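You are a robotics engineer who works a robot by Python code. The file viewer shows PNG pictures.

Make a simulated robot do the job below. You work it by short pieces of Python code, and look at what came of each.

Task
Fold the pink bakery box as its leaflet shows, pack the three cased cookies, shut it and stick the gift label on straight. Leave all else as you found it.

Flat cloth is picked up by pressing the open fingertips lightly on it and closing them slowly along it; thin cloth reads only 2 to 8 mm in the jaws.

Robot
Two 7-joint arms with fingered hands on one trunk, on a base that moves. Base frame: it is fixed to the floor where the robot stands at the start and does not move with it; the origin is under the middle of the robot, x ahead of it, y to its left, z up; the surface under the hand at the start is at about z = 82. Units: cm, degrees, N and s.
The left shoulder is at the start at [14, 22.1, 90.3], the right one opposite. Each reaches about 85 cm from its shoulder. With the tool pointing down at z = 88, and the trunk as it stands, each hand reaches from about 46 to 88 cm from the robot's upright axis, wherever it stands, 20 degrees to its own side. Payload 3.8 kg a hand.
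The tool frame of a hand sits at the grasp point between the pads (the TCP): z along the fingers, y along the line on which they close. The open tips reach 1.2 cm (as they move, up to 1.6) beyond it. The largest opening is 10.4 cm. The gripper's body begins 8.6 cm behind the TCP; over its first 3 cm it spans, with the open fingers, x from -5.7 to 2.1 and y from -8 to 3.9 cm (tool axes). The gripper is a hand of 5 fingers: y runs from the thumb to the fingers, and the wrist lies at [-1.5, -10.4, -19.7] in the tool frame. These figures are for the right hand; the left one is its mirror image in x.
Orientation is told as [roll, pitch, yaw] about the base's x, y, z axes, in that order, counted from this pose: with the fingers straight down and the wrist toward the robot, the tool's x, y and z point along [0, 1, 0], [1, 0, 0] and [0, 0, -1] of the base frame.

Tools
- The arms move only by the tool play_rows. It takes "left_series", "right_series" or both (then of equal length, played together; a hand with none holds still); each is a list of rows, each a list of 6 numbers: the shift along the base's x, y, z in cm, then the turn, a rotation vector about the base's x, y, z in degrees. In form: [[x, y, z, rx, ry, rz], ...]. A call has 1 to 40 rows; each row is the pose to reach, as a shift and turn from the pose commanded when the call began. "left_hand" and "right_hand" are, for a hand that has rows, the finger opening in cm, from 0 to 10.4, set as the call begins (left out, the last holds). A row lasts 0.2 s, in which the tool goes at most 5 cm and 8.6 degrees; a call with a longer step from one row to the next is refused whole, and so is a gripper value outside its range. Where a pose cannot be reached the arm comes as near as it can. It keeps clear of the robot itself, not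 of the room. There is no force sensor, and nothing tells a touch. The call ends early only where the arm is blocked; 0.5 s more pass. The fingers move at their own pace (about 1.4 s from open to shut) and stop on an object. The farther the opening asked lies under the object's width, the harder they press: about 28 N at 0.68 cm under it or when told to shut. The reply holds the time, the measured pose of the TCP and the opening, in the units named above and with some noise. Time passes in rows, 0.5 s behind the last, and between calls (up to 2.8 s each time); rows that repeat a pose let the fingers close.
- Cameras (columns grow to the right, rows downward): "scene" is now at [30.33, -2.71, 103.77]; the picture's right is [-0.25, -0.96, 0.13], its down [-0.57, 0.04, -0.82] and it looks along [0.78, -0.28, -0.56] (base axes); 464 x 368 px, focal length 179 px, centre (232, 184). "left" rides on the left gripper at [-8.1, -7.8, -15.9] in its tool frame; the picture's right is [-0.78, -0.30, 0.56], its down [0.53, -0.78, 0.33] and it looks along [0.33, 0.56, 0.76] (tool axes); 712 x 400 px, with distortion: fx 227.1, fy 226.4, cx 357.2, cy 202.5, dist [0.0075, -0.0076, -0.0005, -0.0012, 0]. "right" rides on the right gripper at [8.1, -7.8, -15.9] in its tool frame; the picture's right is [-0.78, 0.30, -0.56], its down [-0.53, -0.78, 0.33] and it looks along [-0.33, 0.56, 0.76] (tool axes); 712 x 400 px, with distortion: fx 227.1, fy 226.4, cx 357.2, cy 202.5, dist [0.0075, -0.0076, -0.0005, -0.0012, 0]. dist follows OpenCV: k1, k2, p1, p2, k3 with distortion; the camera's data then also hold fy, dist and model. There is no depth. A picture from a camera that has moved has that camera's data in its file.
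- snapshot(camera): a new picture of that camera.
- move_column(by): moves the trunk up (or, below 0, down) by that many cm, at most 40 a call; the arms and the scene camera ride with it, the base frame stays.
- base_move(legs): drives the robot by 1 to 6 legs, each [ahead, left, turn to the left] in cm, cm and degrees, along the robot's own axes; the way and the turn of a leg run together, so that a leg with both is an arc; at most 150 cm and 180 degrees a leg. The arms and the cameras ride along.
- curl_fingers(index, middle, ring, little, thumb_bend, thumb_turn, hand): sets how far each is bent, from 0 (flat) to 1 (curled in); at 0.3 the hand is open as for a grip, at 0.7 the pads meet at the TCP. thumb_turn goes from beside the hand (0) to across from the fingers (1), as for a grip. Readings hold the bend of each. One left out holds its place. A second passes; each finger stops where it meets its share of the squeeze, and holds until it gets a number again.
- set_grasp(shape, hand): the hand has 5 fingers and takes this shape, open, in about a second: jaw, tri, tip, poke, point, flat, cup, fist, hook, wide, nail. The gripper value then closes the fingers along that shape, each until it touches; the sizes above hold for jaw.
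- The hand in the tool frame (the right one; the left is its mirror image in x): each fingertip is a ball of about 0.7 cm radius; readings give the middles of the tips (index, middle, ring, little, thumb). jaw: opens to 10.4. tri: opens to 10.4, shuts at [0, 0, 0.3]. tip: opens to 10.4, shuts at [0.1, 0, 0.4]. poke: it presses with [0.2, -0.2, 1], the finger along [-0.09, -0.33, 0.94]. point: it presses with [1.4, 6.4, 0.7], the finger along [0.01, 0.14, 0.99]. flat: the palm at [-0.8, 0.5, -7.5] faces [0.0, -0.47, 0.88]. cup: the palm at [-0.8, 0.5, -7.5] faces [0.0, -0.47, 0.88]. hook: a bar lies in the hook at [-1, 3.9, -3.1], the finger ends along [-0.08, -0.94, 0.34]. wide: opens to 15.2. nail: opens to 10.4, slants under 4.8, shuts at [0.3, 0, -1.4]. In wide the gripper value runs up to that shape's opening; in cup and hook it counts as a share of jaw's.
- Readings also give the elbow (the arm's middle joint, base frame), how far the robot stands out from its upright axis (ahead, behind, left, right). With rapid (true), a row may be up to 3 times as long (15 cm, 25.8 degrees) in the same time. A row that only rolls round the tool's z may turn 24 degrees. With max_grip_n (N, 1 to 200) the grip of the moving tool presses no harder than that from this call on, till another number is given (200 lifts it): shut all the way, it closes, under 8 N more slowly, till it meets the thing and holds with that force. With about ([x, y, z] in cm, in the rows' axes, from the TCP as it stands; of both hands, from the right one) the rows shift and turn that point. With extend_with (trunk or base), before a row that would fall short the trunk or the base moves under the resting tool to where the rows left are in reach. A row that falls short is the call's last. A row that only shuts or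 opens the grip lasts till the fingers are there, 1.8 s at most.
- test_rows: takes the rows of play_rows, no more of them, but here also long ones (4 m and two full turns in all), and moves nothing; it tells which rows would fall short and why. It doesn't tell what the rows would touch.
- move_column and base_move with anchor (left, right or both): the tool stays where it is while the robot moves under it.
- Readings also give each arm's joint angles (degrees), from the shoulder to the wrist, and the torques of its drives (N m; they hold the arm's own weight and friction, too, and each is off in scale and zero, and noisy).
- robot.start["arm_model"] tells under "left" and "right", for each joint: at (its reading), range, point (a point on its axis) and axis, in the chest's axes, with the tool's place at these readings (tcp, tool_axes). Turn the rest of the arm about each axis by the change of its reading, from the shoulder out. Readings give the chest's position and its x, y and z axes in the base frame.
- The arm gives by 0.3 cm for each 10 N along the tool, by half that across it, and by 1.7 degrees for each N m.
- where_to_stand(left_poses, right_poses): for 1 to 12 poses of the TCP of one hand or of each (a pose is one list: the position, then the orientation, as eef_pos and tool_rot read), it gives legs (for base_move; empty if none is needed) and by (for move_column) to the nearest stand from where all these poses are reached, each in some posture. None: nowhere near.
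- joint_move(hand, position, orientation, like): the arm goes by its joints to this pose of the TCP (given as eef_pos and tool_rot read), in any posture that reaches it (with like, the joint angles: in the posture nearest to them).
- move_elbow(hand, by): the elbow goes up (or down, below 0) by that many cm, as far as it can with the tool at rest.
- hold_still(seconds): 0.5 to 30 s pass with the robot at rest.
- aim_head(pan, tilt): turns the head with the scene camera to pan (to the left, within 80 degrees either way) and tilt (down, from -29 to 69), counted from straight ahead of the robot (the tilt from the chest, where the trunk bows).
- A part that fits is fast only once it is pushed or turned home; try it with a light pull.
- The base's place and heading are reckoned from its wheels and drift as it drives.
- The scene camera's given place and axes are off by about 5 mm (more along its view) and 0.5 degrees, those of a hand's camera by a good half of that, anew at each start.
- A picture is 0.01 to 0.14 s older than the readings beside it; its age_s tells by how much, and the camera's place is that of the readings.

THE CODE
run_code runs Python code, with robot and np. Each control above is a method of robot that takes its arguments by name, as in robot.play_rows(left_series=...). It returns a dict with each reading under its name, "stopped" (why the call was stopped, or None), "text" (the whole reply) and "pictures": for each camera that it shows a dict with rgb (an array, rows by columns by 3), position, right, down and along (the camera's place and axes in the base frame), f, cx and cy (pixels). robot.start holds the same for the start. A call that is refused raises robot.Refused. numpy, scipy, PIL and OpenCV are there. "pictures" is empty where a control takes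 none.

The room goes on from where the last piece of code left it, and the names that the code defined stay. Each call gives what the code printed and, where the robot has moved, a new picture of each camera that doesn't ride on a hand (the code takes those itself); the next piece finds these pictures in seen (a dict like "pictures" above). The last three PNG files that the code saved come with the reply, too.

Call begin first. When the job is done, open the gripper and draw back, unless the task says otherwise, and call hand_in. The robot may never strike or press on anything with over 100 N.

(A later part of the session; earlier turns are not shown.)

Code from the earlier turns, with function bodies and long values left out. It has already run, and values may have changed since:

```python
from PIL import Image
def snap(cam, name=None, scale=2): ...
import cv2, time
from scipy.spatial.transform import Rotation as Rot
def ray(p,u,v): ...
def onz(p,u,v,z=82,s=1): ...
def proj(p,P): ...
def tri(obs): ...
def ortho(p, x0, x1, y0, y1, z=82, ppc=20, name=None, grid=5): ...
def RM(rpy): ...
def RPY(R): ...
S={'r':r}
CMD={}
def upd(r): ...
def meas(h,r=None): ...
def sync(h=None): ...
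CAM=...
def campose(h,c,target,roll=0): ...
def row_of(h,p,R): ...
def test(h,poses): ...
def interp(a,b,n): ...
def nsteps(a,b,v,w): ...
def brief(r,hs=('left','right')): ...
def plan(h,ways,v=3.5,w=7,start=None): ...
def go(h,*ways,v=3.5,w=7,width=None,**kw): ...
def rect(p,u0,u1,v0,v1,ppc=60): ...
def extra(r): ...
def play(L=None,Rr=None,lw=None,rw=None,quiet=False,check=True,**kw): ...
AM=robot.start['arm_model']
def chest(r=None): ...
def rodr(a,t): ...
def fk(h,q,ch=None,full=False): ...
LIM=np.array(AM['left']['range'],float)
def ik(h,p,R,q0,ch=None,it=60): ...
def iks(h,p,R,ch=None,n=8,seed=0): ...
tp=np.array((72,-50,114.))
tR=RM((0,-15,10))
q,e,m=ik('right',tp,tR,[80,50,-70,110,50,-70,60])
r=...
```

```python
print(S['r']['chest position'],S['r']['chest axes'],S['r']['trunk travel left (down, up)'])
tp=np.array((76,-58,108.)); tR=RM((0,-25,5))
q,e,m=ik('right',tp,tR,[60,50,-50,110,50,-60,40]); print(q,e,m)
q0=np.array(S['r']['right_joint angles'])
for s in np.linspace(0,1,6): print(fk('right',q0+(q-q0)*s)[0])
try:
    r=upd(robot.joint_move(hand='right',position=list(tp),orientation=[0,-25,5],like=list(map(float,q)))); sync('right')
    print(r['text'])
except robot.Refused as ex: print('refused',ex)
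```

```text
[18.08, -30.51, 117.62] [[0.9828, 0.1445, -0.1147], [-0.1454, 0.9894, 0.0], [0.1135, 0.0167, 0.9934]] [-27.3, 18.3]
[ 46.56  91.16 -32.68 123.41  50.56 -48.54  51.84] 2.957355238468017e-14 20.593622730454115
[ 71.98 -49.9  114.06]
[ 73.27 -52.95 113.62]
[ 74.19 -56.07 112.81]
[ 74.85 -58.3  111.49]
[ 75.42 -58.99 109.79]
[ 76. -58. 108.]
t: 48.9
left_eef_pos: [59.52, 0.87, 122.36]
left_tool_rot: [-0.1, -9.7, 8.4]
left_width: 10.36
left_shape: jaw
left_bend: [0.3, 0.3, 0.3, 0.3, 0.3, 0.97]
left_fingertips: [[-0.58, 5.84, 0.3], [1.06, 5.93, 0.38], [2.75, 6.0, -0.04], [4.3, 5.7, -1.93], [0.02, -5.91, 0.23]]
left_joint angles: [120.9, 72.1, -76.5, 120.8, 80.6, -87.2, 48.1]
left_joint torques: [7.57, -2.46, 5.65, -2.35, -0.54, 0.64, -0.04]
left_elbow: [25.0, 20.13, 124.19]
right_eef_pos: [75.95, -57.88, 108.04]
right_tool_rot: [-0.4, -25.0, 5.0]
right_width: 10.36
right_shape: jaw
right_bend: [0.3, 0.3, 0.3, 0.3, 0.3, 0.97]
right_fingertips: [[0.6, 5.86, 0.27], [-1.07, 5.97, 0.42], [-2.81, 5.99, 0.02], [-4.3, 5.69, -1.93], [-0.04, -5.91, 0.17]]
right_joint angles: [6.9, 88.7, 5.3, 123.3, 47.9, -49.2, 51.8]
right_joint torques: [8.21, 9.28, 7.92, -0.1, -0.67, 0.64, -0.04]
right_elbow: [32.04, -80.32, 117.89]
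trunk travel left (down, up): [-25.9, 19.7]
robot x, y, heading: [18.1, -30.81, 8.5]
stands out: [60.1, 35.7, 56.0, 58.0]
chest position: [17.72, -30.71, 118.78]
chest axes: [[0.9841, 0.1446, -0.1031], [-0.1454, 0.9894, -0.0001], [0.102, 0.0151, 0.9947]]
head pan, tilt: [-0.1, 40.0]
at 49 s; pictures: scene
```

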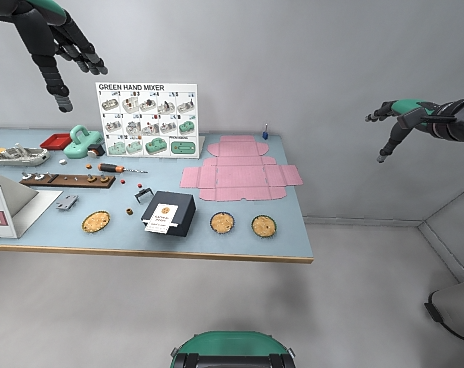

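```python
r=go('right',((78,-40,102),(0,-15,10))); print(r['right_joint angles'])
pr1=snap('right','r1')
r=go('right',((80,-28,99),(0,0,10))); print(r['right_joint angles'])
pr2=snap('right','r2')
r=go('right',((72,-34,94),(0,-25,10))); print(r['right_joint angles'])
pr3=snap('right','r3')
```

```text
right pos [ 78.11 -40.02 101.82] rpy [  0.2 -15.3   9.9] err [ 0.11 -0.02 -0.18] [ 0.24 -0.26 -0.05] w 10.36 elbow [45.31, -68.22, 131.64]
[-41.1, 136.0, 38.7, 113.0, 50.6, -41.9, 89.0]
Traceback (most recent call last):
  File "code20", line 4, in <module>
    r=go('right',((80,-28,99),(0,0,10))); print(r['right_joint angles'])
  File "code5", line 46, in go
    return play(L=P,lw=width,**kw) if h=='left' else play(Rr=P,rw=width,**kw)
                                                     ~~~~^^^^^^^^^^^^^^^^^^^^
  File "code14", line 13, in play
    if 'fall short' in t: raise RuntimeError('chunk %d: '%i+t)
                          ^^^^^^^^^^^^^^^^^^^^^^^^^^^^^^^^^^^^
RuntimeError: chunk 0: right hand would fall short: row 4 (row 4: joint 1, 2 at its end (1 is at the shoulder); short by 2.8 cm and 3.0 degrees; another posture of the arm reaches the last pose; with extend_with the robot looks for a place from which the rows are in reach)
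right fingertips at the last pose, as now bent (base frame): [[85.8, -26.5, 98.7], [86.1, -28.2, 98.6], [86.4, -29.8, 98.9], [86.4, -31.4, 100.8], [74.2, -29.1, 98.8]]
at 51 s; pictures: scene, r1.png
```

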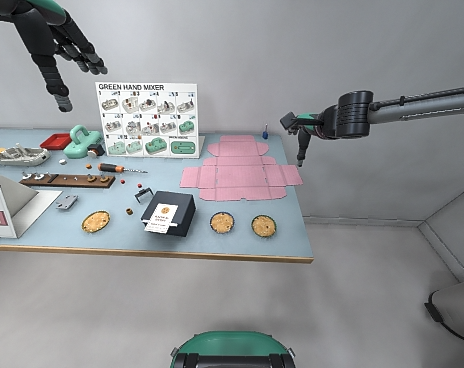

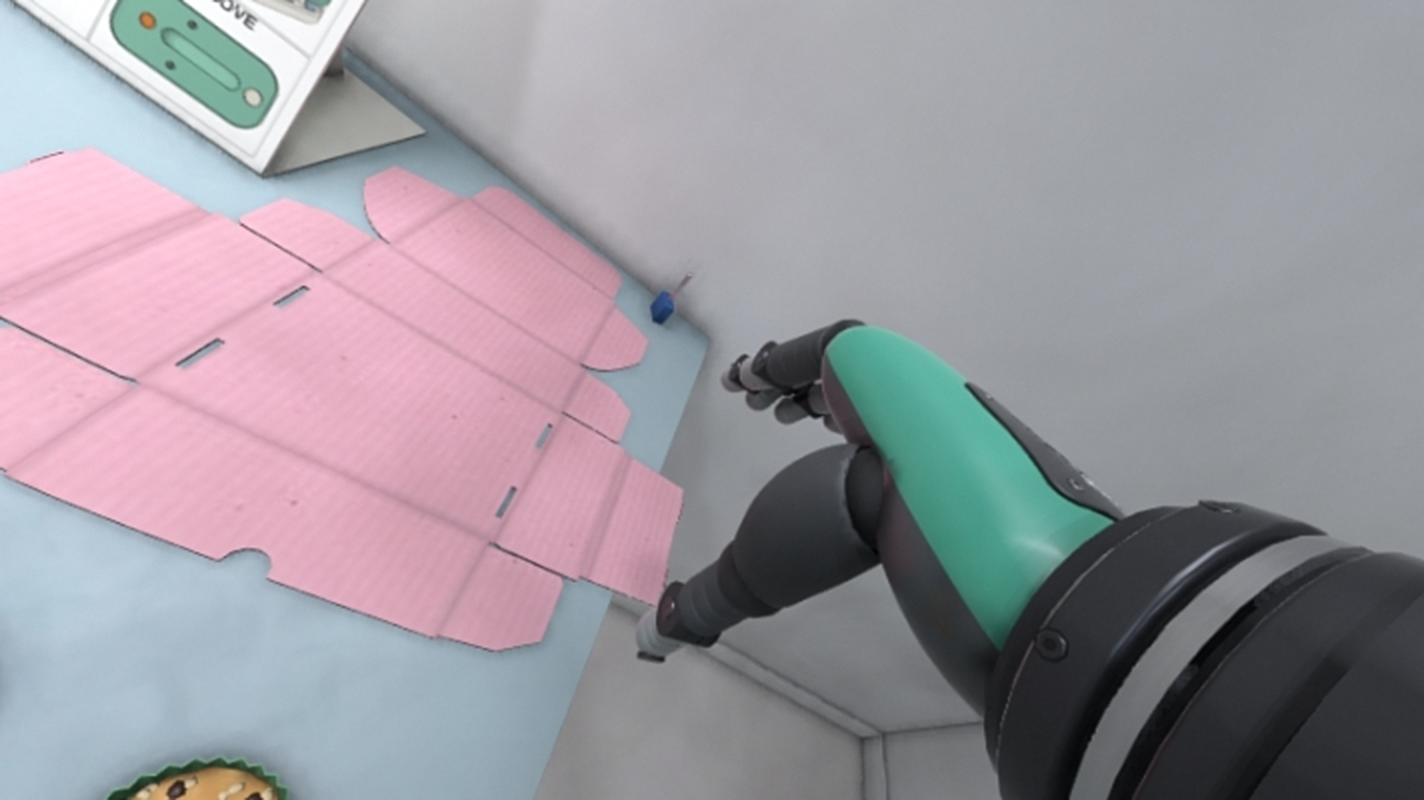

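```python
def jmove(h,p,rpy,seed):
    tp=np.array(p,float); tR=RM(rpy) if np.ndim(rpy)==1 else rpy
    q,e,m=ik(h,tp,tR,seed); print('like',q,round(e,2),round(m,1))
    q0=np.array(S['r'][h+'_joint angles'])
    print('way',[np.round(fk(h,q0+(q-q0)*s)[0]).tolist() for s in np.linspace(0,1,5)])
    r=upd(robot.joint_move(hand=h,position=list(map(float,tp)),orientation=list(map(float,RPY(tR))),like=list(map(float,q)))); sync(h); 
    if not r['stopped']: CMD[h]=(tp,tR)
    print(r[h+'_joint angles'],r['stopped'],extra(r)); brief(r,[h]); return r
r=go('right',((76,-58,108),(0,-25,5))); print(r['right_joint angles'])
r=jmove('right',(84,-50,110),(0,-25,5),[70,45,-50,100,50,-60,40])
```

```text
right pos [ 76.05 -58.16 107.86] rpy [  0.7 -24.8   5.2] err [ 0.05 -0.16 -0.14] [0.61 0.26 0.49] w 10.36 elbow [32.13, -80.39, 118.07]
[-7.1, 88.9, 19.1, 122.5, 49.3, -47.8, 50.9]
like [ 68.44  61.18 -48.25 106.87  39.84 -63.39  45.71] 0.0 37.1
way [[76.0, -58.0, 108.0], [78.0, -61.0, 107.0], [80.0, -59.0, 107.0], [82.0, -55.0, 107.0], [84.0, -50.0, 110.0]]
[68.9, 61.5, -49.0, 106.7, 40.1, -62.9, 46.1] None []
right pos [ 84.02 -50.05 110.01] rpy [  0.3 -25.1   4.9] err [ 0.02 -0.05  0.01] [ 0.28 -0.08  0.03] w 10.36 elbow [43.6, -73.95, 113.17]
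at 55 s; pictures: scene
```

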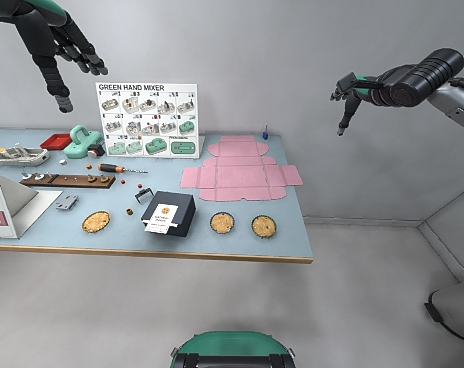

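```python
r=go('right',((84,-30,100),(0,5,10))); print(r['right_joint angles'])
pr2=snap('right','r2')
r=go('right',((74,-36,92),(0,-25,10))); print(r['right_joint angles'])
pr3=snap('right','r3')
a=ortho(pr2,65,120,-50,3,z=82.8,ppc=20,name='o1')
```

```text
right pos [ 84.06 -30.09  99.97] rpy [-0.3  4.9 10. ] err [ 0.06 -0.09 -0.03] [-0.28 -0.15  0.03] w 10.36 elbow [53.38, -55.99, 112.06]
[80.2, 20.7, -59.9, 70.3, 46.5, -82.2, 38.8]
right pos [ 73.84 -35.82  91.87] rpy [  0.1 -25.2   9.9] err [-0.16  0.18 -0.13] [ 0.12 -0.18 -0.06] w 10.36 elbow [43.28, -70.76, 105.23]
[52.2, 51.4, -65.7, 120.4, 4.1, -66.1, 72.9]
at 59 s; pictures: scene, r2.png, r3.png, o1.png
```

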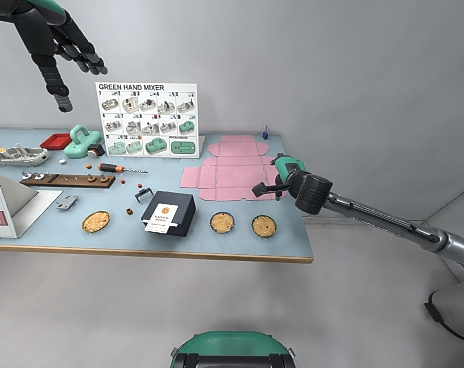

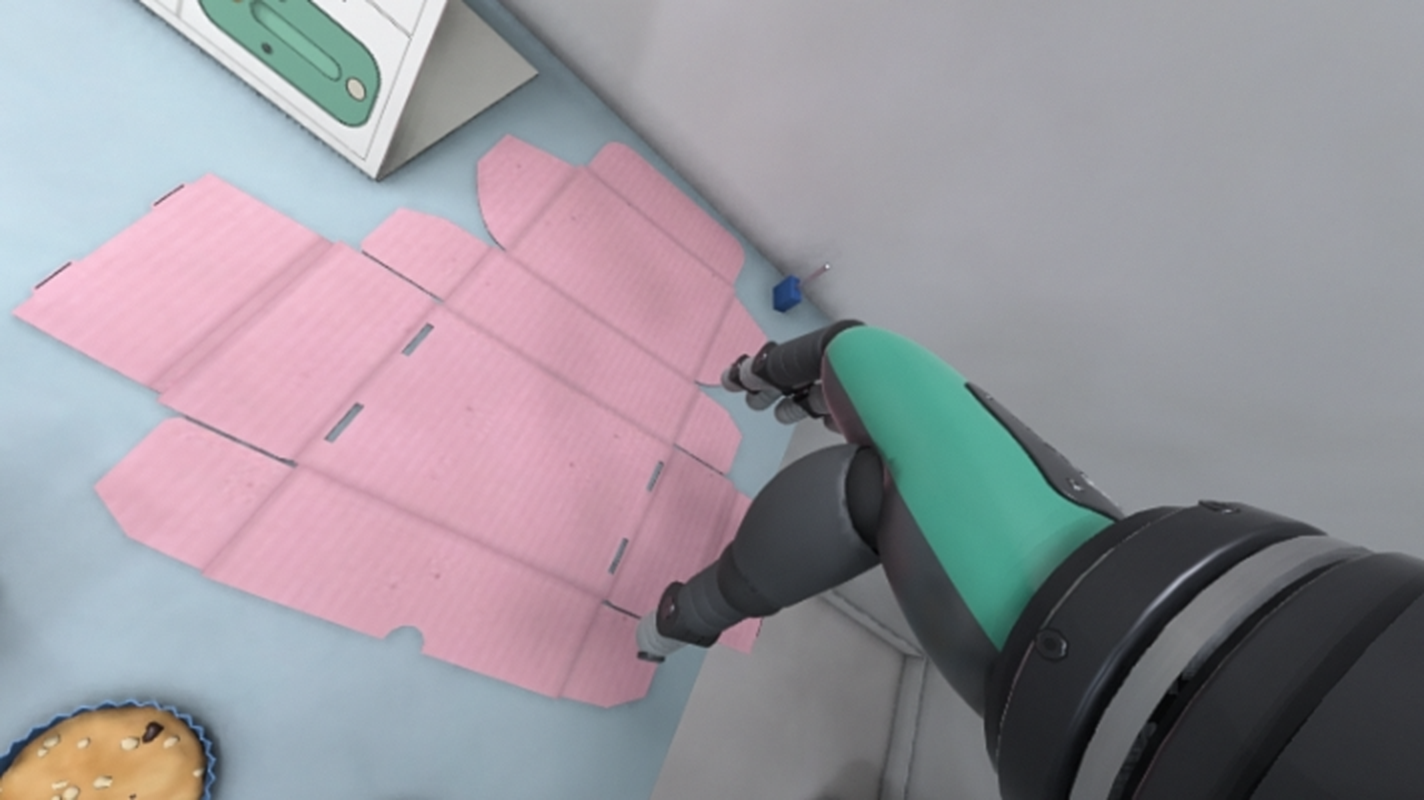

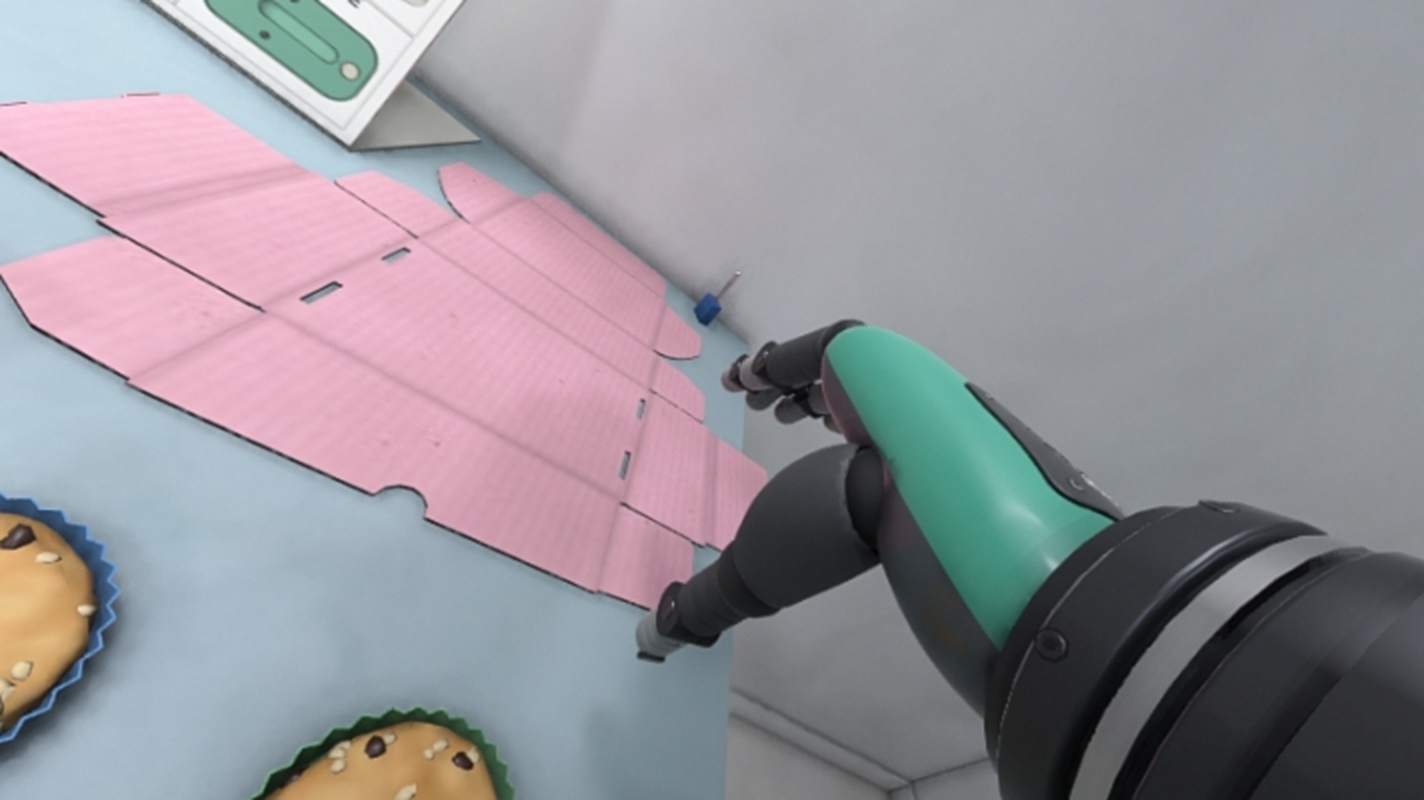

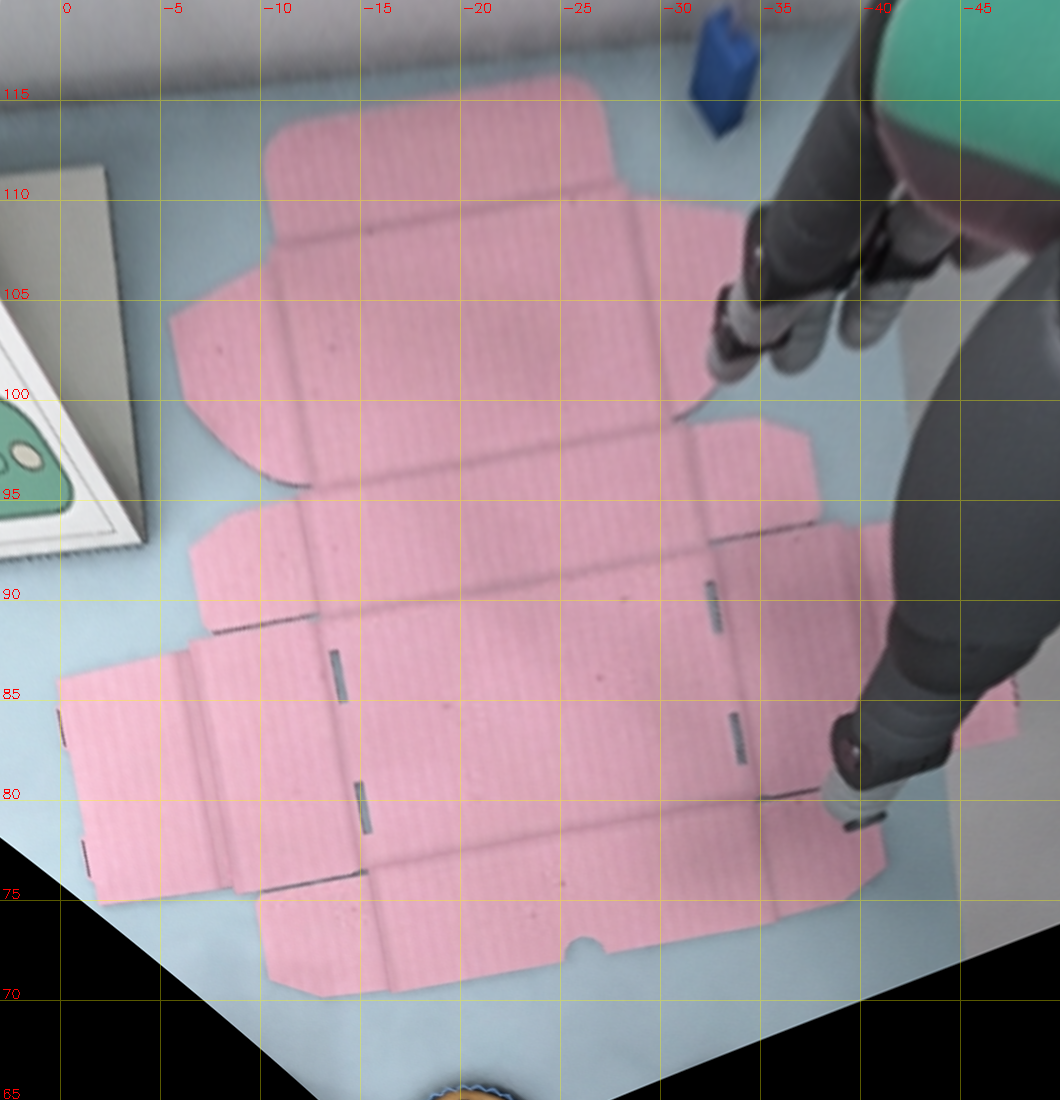

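```python
F={'slotLf':[(200,353),(344,422),(322,292)],'slotLb':[(292,296),(417,340),(397,255)],'slotRf':[(507,502),(618,556),(626,465)],'slotRb':[(544,436),(655,476),(642,408)],
'notchL':[(218,560),(383,638),(373,493)],'notchR':[(267,579),(422,652),(426,516)],'frontR':[(436,638),(559,697),(597,591)],'frontL':[(2,472),(203,574),(128,381)],
'baseFL':[(136,380),(296,464),(264,310)],'baseBL':[(322,271),(443,301),(418,237)],'baseFR':[(494,544),(606,602),(621,503)],'baseBR':[(563,412),(674,445),(651,390)],
'innerLb':[(92,149),(209,173),(188,96)],'earBL':[(240,222),(362,251),(335,182)],'wingL':[(394,167),(508,134),(461,162)]}
for k,v in F.items():
    print(k,*tri([(p,u,w,2) for p,(u,w) in zip((pr1,pr2,pr3),v)]))
```

```text
slotLf [ 79.68 -15.03  82.38] [0.05, 0.02, 0.03]
slotLb [ 86.25 -13.85  82.49] [0.1, 0.06, 0.05]
slotRf [ 83.19 -34.11  82.4 ] [0.08, 0.09, 0.04]
slotRb [ 89.79 -32.86  82.52] [0.04, 0.06, 0.05]
notchL [ 71.93 -25.2   82.22] [0.02, 0.03, 0.04]
notchR [ 72.32 -27.44  82.24] [0.03, 0.02, 0.02]
frontR [ 74.03 -36.18  82.2 ] [0.01, 0.04, 0.03]
frontL [ 70.32 -16.42  82.3 ] [0.08, 0.08, 0.05]
baseFL [ 76.52 -15.15  82.41] [0.13, 0.08, 0.08]
baseBL [ 89.52 -12.79  82.44] [0.07, 0.04, 0.05]
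baseFR [ 80.24 -35.25  82.21] [0.13, 0.08, 0.12]
baseBR [ 93.1  -32.67  82.44] [0.1, 0.07, 0.07]
innerLb [86.11  0.45 82.42] [0.02, 0.01, 0.02]
earBL [88.47 -7.39 82.53] [0.1, 0.11, 0.15]
wingL [104.39  -5.2   82.4 ] [0.07, 0.1, 0.04]
at 59 s; pictures: none, as the robot has not moved
```

```python
BOX={'c':np.array([84.73,-23.96,82.35]),'yaw':10.4}
def Rz(a): return Rot.from_euler('z',a,degrees=True).as_matrix()
def Rx(a): return Rot.from_euler('x',a,degrees=True).as_matrix()
def Ry(a): return Rot.from_euler('y',a,degrees=True).as_matrix()
def b2w(P): return BOX['c']+np.array(P,float)@Rz(BOX['yaw']).T
def w2b(P): return (np.array(P,float)-BOX['c'])@Rz(BOX['yaw'])
def orthob(p,u0,u1,v0,v1,z=0,ppc=25,name=None,grid=5):
    U,V=np.meshgrid(np.arange(u1,u0,-1/ppc),np.arange(v1,v0,-1/ppc),indexing='ij')
    uv=proj(p,b2w(np.stack([U.ravel(),V.ravel(),np.full(U.size,z)],1))).astype(np.float32)
    im=np.ascontiguousarray(cv2.remap(p['rgb'],uv[:,0].reshape(U.shape),uv[:,1].reshape(U.shape),cv2.INTER_CUBIC))
    if grid:
        ov=im.copy()
        for x in np.arange(np.ceil(u0/grid)*grid,u1,grid):
            rr=int(round((u1-x)*ppc)); cv2.line(ov,(0,rr),(im.shape[1],rr),(255,255,0),1); cv2.putText(im,'%g'%x,(2,rr-2),0,0.45,(255,0,0),1); cv2.putText(ov,'%g'%x,(2,rr-2),0,0.45,(255,0,0),1)
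        for y in np.arange(np.ceil(v0/grid)*grid,v1,grid):
            c=int(round((v1-y)*ppc)); cv2.line(ov,(c,0),(c,im.shape[0]),(255,255,0),1); cv2.putText(im,'%g'%y,(c+2,12),0,0.45,(255,0,0),1); cv2.putText(ov,'%g'%y,(c+2,12),0,0.45,(255,0,0),1)
        im=cv2.addWeighted(ov,0.3,im,0.7,0)
    if name: Image.fromarray(im).save(name+'.png')
    return im
a=orthob(pr2,-15,35,-25,25,name='o1')
r=go('right',((76,-36,98),(0,0,10)))
r=upd(robot.set_grasp(shape='nail',hand='right')); print(r['right_fingertips'],r['right_bend'],r['right_width'])
def crop(p,box,s=4,name=None):
    im=Image.fromarray(p['rgb']).crop(box); im=im.resize((im.width*s,im.height*s),Image.LANCZOS)
    if name: im.save(name+'.png')
    return np.array(im)
ims=[]
for w in (6,4.5,3,1.5,0):
    r=play(Rr=[CMD['right']]*2,rw=w,quiet=True); print(w,r['right_fingertips'],r['right_bend'],r['right_width'])
    p=robot.snapshot(camera='right')['pictures']['right']; ims.append(crop(p,(300,150,450,340),3))
Image.fromarray(np.hstack(ims[1:])).save('nail.png')
```

```text
right pos [ 76.13 -36.    97.92] rpy [0.2 0.  9.8] err [ 0.13  0.   -0.08] [ 0.2   0.03 -0.2 ] w 10.36 elbow [48.59, -66.39, 109.42]
[[-0.07, 5.86, 0.31], [-0.96, -0.33, -4.42], [-2.53, -0.65, -5.35], [-3.54, -0.93, -5.72], [-0.04, -5.91, 0.17]] [0.3, 0.92, 0.94, 0.93, 0.3, 0.97] 10.32
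6 [[-0.04, 3.73, -0.54], [-0.81, -0.32, -4.75], [-2.54, -0.72, -5.51], [-3.68, -0.82, -6.12], [0.01, -3.84, -0.61]] [0.5, 0.93, 0.95, 0.96, 0.38, 1.0] 5.99
4.5 [[0.14, 2.91, -1.35], [-0.87, -0.32, -4.83], [-2.54, -0.72, -5.51], [-3.66, -0.87, -6.27], [0.07, -3.04, -1.5]] [0.62, 0.93, 0.95, 0.96, 0.4, 1.0] 4.34
3 [[0.25, 2.26, -1.38], [-0.87, -0.32, -4.83], [-2.54, -0.72, -5.51], [-3.66, -0.87, -6.27], [0.16, -2.31, -1.55]] [0.7, 0.93, 0.95, 0.96, 0.5, 1.0] 3.13
1.5 [[0.47, 1.48, -1.47], [-0.91, -0.38, -4.7], [-2.54, -0.72, -5.51], [-3.75, -0.83, -6.17], [0.3, -1.51, -1.55]] [0.73, 0.93, 0.95, 0.96, 0.5, 1.0] 1.43
0 [[0.39, 0.31, -1.33], [-0.78, -0.3, -5.11], [-2.54, -0.64, -5.77], [-3.53, -0.81, -6.46], [0.29, -0.67, -1.48]] [0.77, 0.95, 0.97, 0.98, 0.51, 1.0] 0.0
at 68 s; pictures: scene, o1.png, nail.png
```

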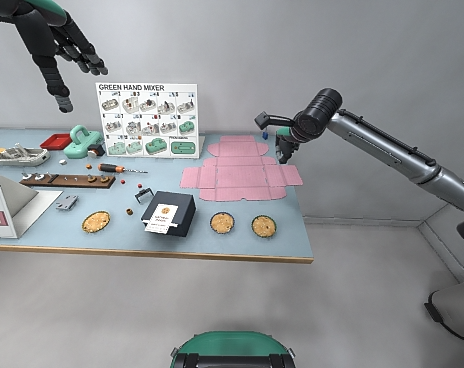

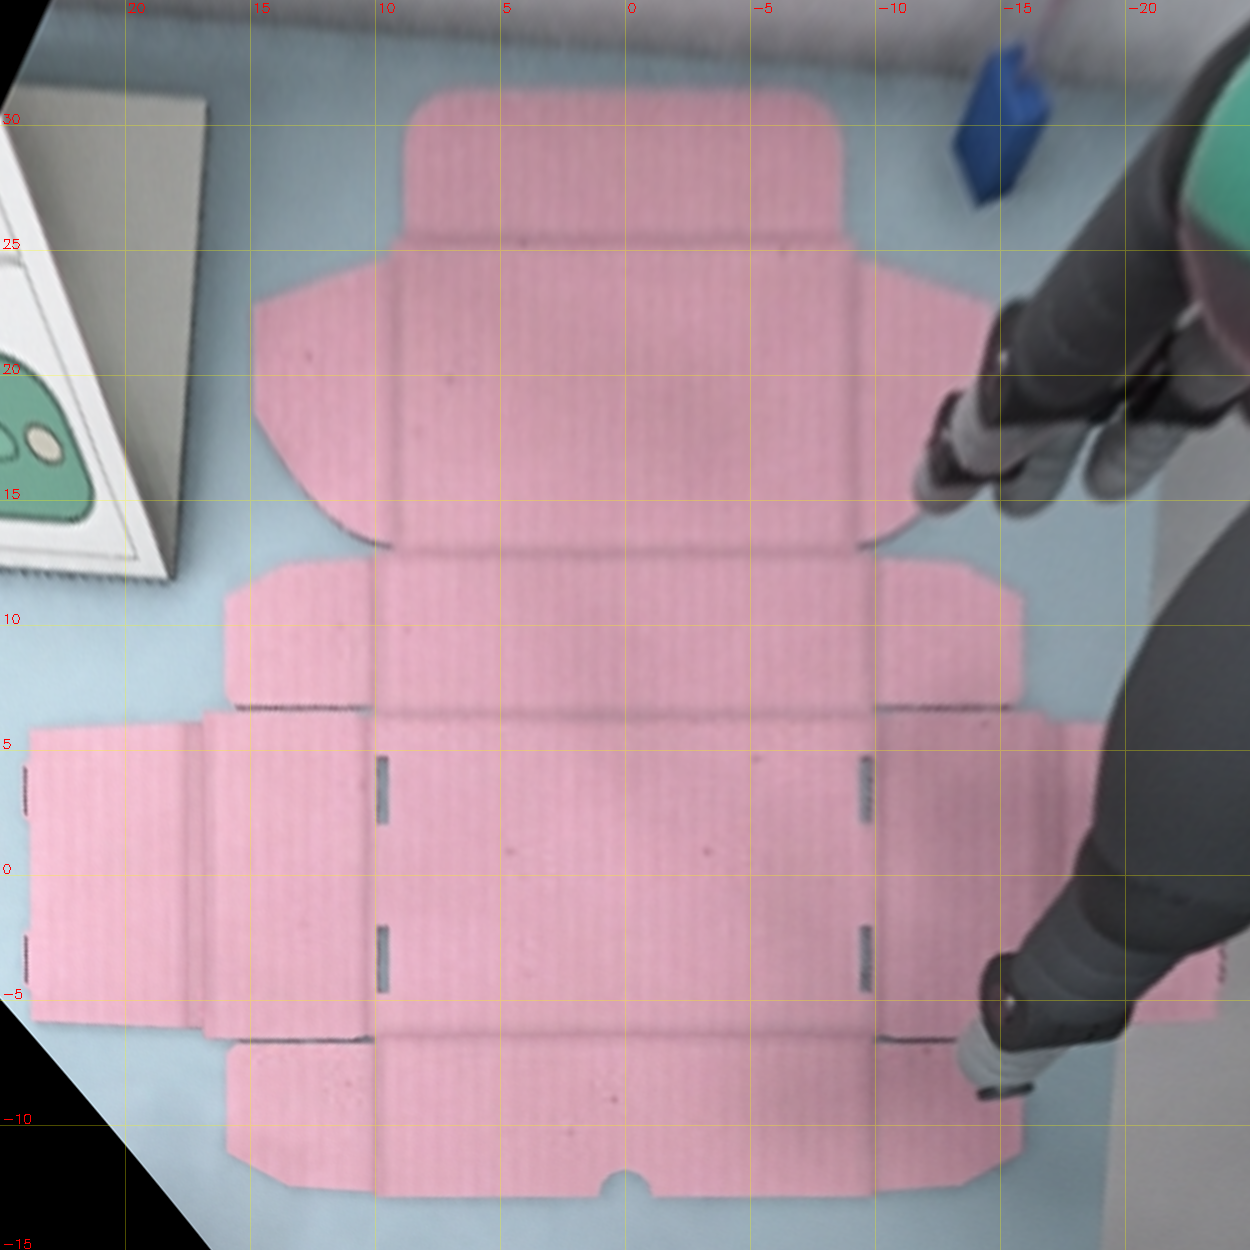

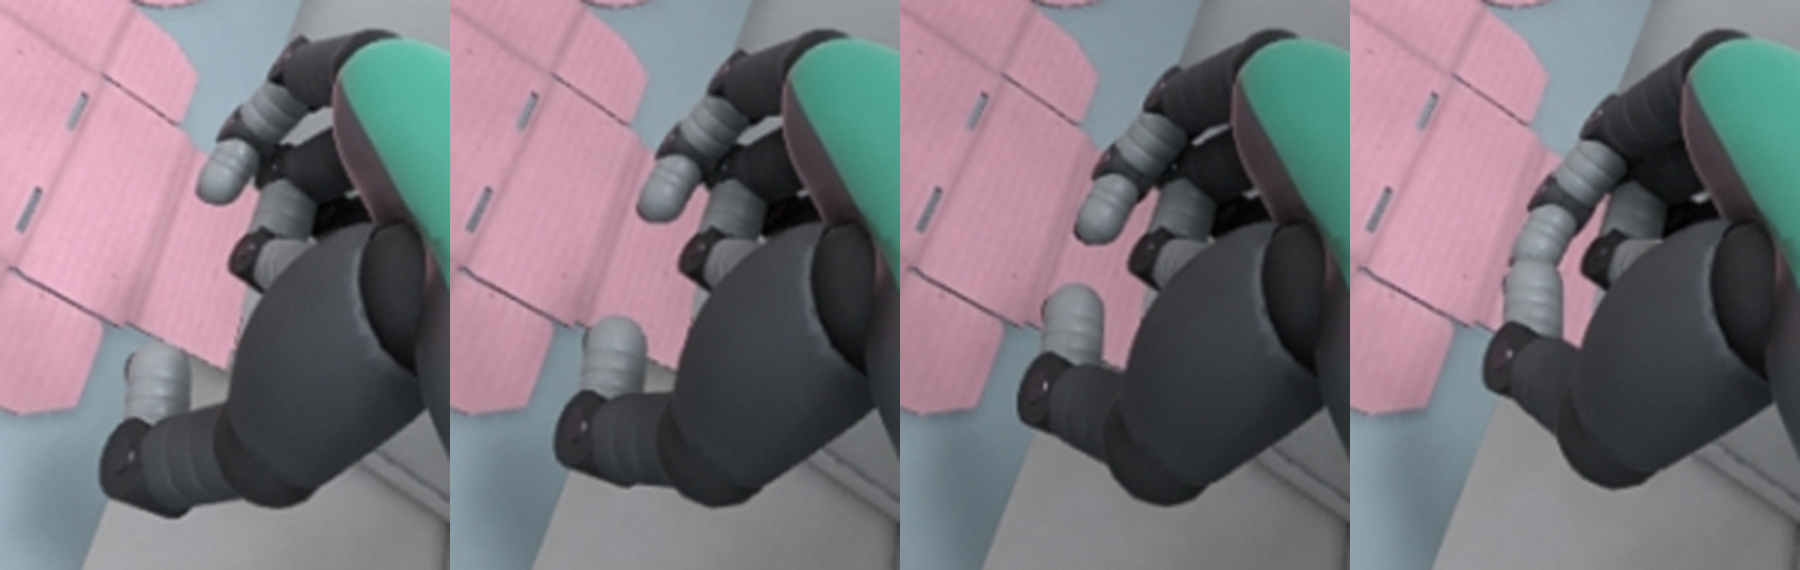

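```python
r=go('right',((76,-29,103),(45,0,10)),width=4)
print(r['right_joint angles'])
Rl=RM((-35,0,0)); c=np.array((76,-29,103))+14*RM((45,0,10))[:,0]-1.5*RM((45,0,10))[:,2]
pl_=c-Rl@CAM['left'][0]; print(pl_)
r=go('left',((72,-5,112),(-20,0,0)),(pl_,Rl)); print(r['left_joint angles'])
p=snap('left')
def toolview(p,h,name=None,x=0,ppc=60,yr=(-9,9),zr=(-10,3)):
    t,R=meas(h)
    Z,Y=np.meshgrid(np.arange(zr[0],zr[1],1/ppc),np.arange(yr[0],yr[1],1/ppc),indexing='ij')
    uv=proj(p,t+np.stack([np.full(Z.size,x),Y.ravel(),Z.ravel()],1)@R.T).astype(np.float32)
    im=np.ascontiguousarray(cv2.remap(p['rgb'],uv[:,0].reshape(Z.shape),uv[:,1].reshape(Z.shape),cv2.INTER_CUBIC))
    im=(255*(im/255.)**0.7).astype(np.uint8)
    for y in range(yr[0],yr[1]):
        for z in range(zr[0],zr[1]): cv2.circle(im,(int((y-yr[0])*ppc),int((z-zr[0])*ppc)),3 if (y==0 or z==0) else 1,(255,255,0),-1)
    for f in S['r'][h+'_fingertips']:
        cv2.circle(im,(int((f[1]-yr[0])*ppc),int((f[2]-zr[0])*ppc)),3,(255,0,0),-1)
    if name: Image.fromarray(im).save(name+'.png')
    return im
a=toolview(p,'right','tv')
```

```text
right pos [ 75.97 -29.07 103.07] rpy [45.  -0.1  9.9] err [-0.03 -0.07  0.07] [ 0.02 -0.1  -0.1 ] w 4.03 elbow [45.93, -67.49, 105.47]
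[56.6, 43.9, -43.4, 101.7, 68.0, -54.6, 55.5]
[ 82.27 -22.78  96.29]
left pos [ 82.6  -22.76  96.26] rpy [-34.7  -0.1   0.1] err [ 0.33  0.02 -0.03] [ 0.3 -0.1  0.1] w 10.37 elbow [43.59, 5.91, 113.75]
[86.2, 26.7, -86.0, 70.1, 84.3, -37.8, 45.9]
at 73 s; pictures: scene, left.png, tv.png
```

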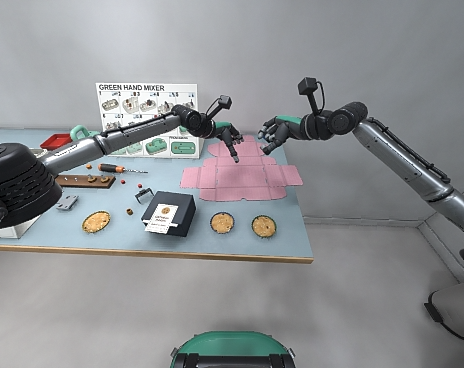

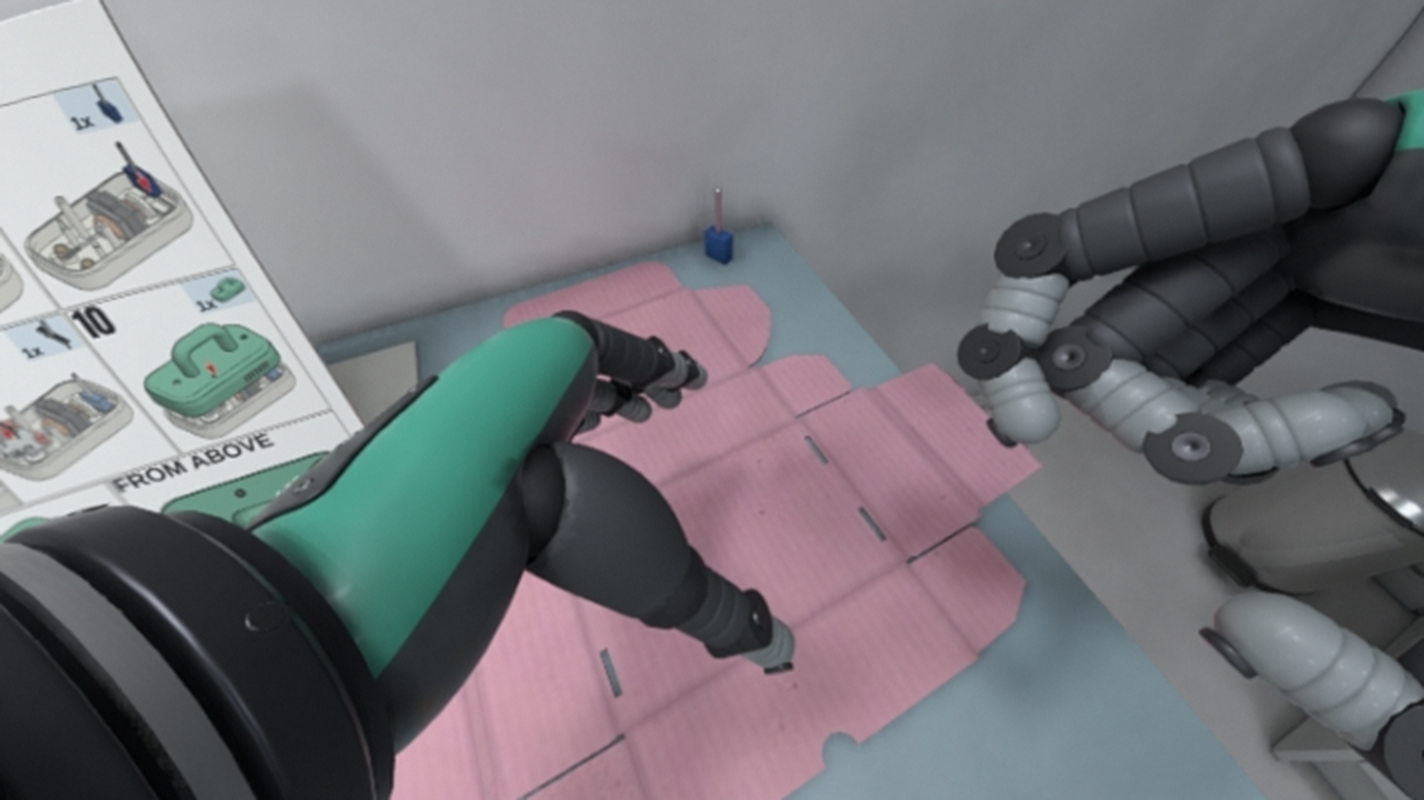

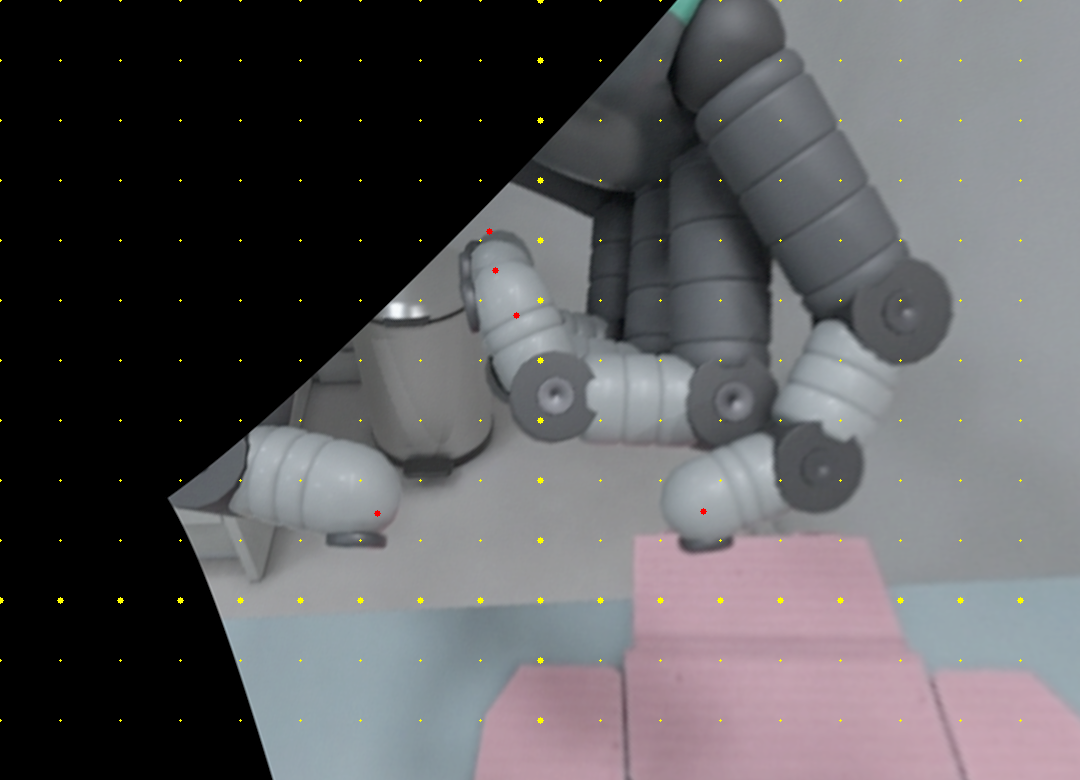

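```python
r=go('left',((74,-5,108),(0,-10,0)))
for rpy in [(0,30,30),(10,40,40),(20,45,60)]:
    print(rpy,test('right',plan('right',[((70,-50,105),(10,0,10)),((62,-58,100),rpy)]))[:200])
    print((RM(rpy)@CAM['right'][1]).T)
```

```text
left pos [ 74.23  -5.2  108.13] rpy [  0.1 -10.2   0. ] err [ 0.23 -0.2   0.13] [ 0.1  -0.2   0.02] w 10.37 elbow [34.35, 16.1, 122.02]
(0, 30, 30) every row is in reach
right fingertips at the last pose, as now bent (base frame): [[64.6, -56.4, 99.9], [64.1, -57.7, 104.3], [65.1, -59.1, 105.1], [65.9, -59.9, 105.8], [60.4, -58.7, 102.7]]
[[ 0.85 -0.41  0.33]
 [-0.46 -0.88  0.1 ]
 [ 0.26 -0.24 -0.94]]
(10, 40, 40) every row is in reach
right fingertips at the last pose, as now bent (base frame): [[64.4, -56.2, 99.3], [65.0, -57.6, 103.7], [66.2, -58.9, 104.3], [67.2, -59.7, 104.7], [61.1, -58.8, 103.0]]
[[ 0.93 -0.34  0.13]
 [-0.36 -0.92  0.18]
 [ 0.06 -0.21 -0.98]]
(20, 45, 60) every row is in reach
right fingertips at the last pose, as now bent (base frame): [[63.8, -55.7, 99.0], [65.4, -56.9, 103.2], [66.9, -57.9, 103.5], [68.1, -58.4, 103.8], [61.8, -59.0, 103.0]]
[[ 0.99 -0.12 -0.03]
 [-0.11 -0.97  0.2 ]
 [-0.05 -0.19 -0.98]]
at 75 s; pictures: scene
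```

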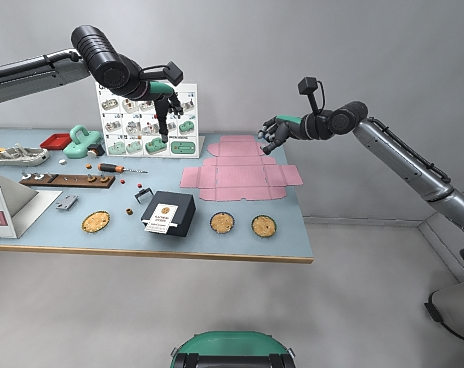

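```python
r=go('right',((70,-50,105),(10,0,10)),((60,-58,102),(45,45,70)))
print((RM((45,45,70))@CAM['right'][1]).T)
pb=snap('right')
```

```text
right pos [ 60.08 -57.95 101.96] rpy [45.1 45.  70.2] err [ 0.08  0.05 -0.04] [0.02 0.07 0.13] w 4.03 elbow [44.38, -73.94, 115.96]
[[ 0.92 -0.23 -0.32]
 [-0.2  -0.97  0.11]
 [-0.34 -0.04 -0.94]]
at 79 s; pictures: scene, right.png
```

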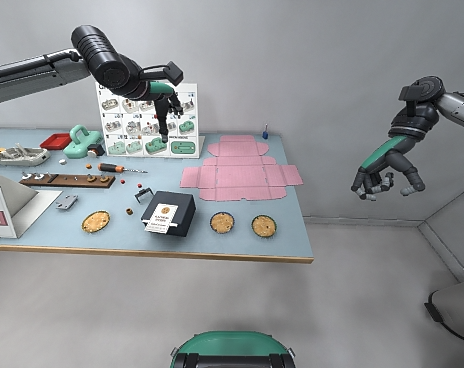

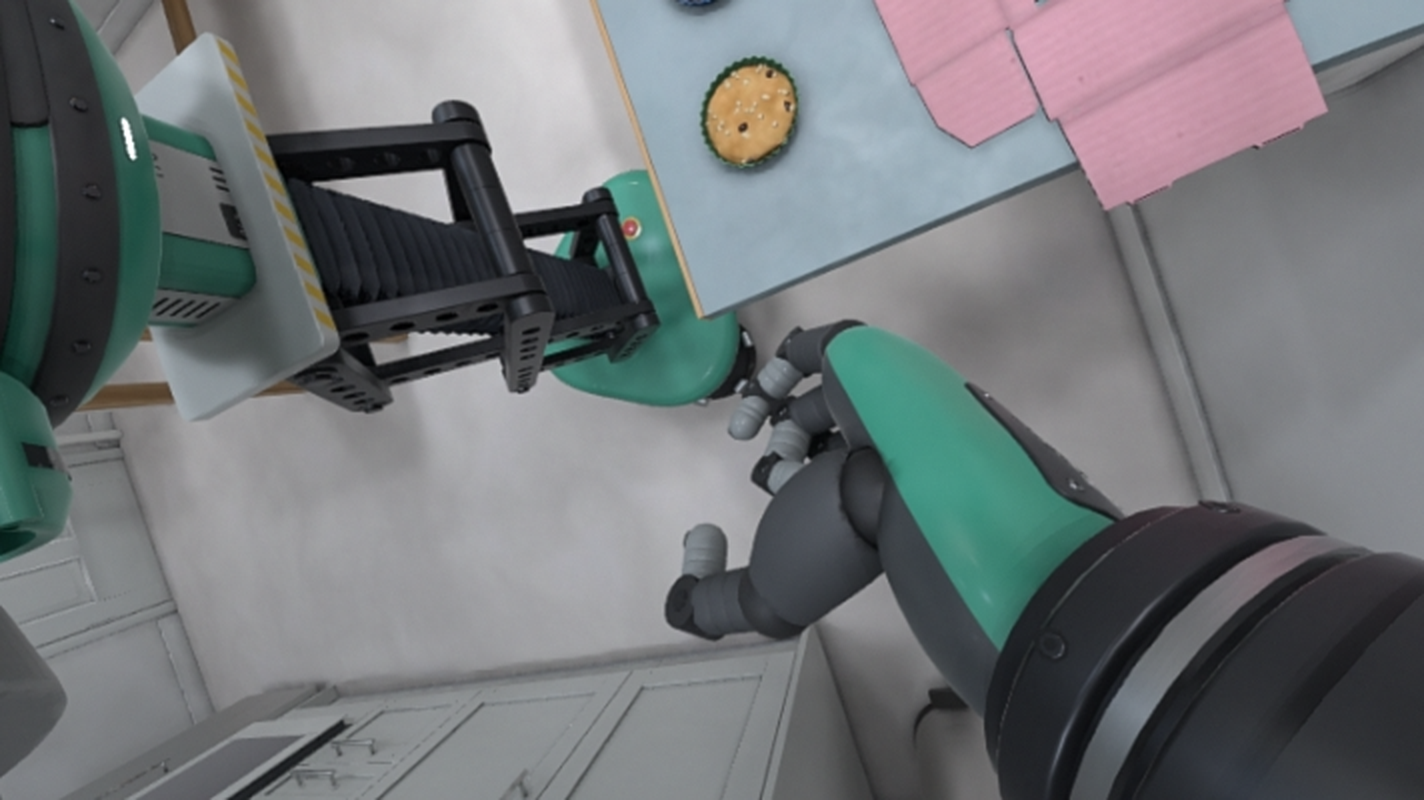

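```python
def sym(p,a,b,s=2):
    x,y,hd=S['r']['robot x, y, heading']; Rb=Rz(hd); o0=np.array([x,y,0])
    o,d1=ray(p,a[0]/s,a[1]/s); _,d2=ray(p,b[0]/s,b[1]/s)
    o=(o-o0)@Rb; d1=d1@Rb; d2=d2@Rb; M=np.diag([1,-1,1])
    t=np.linalg.lstsq(np.stack([d1,-M@d2],1),M@o-o,rcond=None)[0]
    return o+t[0]*d1,o+t[1]*d2
print('scissor',sym(pb,(548,300),(470,104)))
print('platform',sym(pb,(338,348),(215,35)))
print('low scissor',sym(pb,(660,318),(608,190)))
x,y,hd=S['r']['robot x, y, heading']
print('table edge',[(onz(pb,u,v,82.2,2)-[x,y,0])@Rz(hd) for u,v in [(597,0),(704,316)]], onz(pb,704,316,82.2,2), onz(pb,1080,165,82.2,2))
print(S['r']['chest position'],S['r']['trunk travel left (down, up)'])
```

```text
scissor (array([ 15.91, -11.84,  76.36]), array([15.75, 11.83, 76.47]))
platform (array([  7.24, -14.1 ,  93.68]), array([ 6.96, 14.09, 94.09]))
low scissor (array([ 15.85, -11.91,  47.4 ]), array([15.53, 11.9 , 47.53]))
table edge [array([35.3 ,  6.41, 82.2 ]), array([ 33.94, -22.06,  82.2 ])] [ 54.93 -47.61  82.2 ] [ 82.58 -45.06  82.2 ]
[17.83, -30.74, 118.74] [-25.9, 19.7]
at 79 s; pictures: none, as the robot has not moved
```

```python
r=go('right',((70,-50,105),(10,0,10)),((76,-42,106),(0,-15,15)))
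r=go('left',((70,-8,108),(0,-15,0)))
r=upd(robot.base_move(legs=[[12,-3,1.9]])); sync(); print(r['robot x, y, heading'],r['stopped'],extra(r)); brief(r)
r=upd(robot.aim_head(pan=0,tilt=38))
ps=snap('scene',scale=3); pl=snap('left'); pr=snap('right')
```

```text
right pos [ 76.09 -42.11 106.01] rpy [  0.2 -15.   15. ] err [ 0.09 -0.11  0.01] [0.19 0.05 0.05] w 4.03 elbow [43.6, -74.35, 117.01]
left pos [ 70.17  -7.85 108.04] rpy [ -0.2 -14.9   0.3] err [0.17 0.15 0.04] [-0.19  0.1   0.25] w 10.37 elbow [32.27, 17.53, 121.87]
[30.18, -31.47, 10.1] None []
left pos [ 81.76  -7.12 108.13] rpy [ -0.2 -14.7   2. ] err [0. 0. 0.] [0. 0. 0.] w 10.37 elbow [43.1, 17.16, 121.86]
right pos [ 88.82 -41.14 105.85] rpy [  0.2 -14.9  16.8] err [0. 0. 0.] [0. 0. 0.] w 4.03 elbow [57.22, -74.52, 116.99]
at 87 s; pictures: scene, scene.png, left.png, right.png
```

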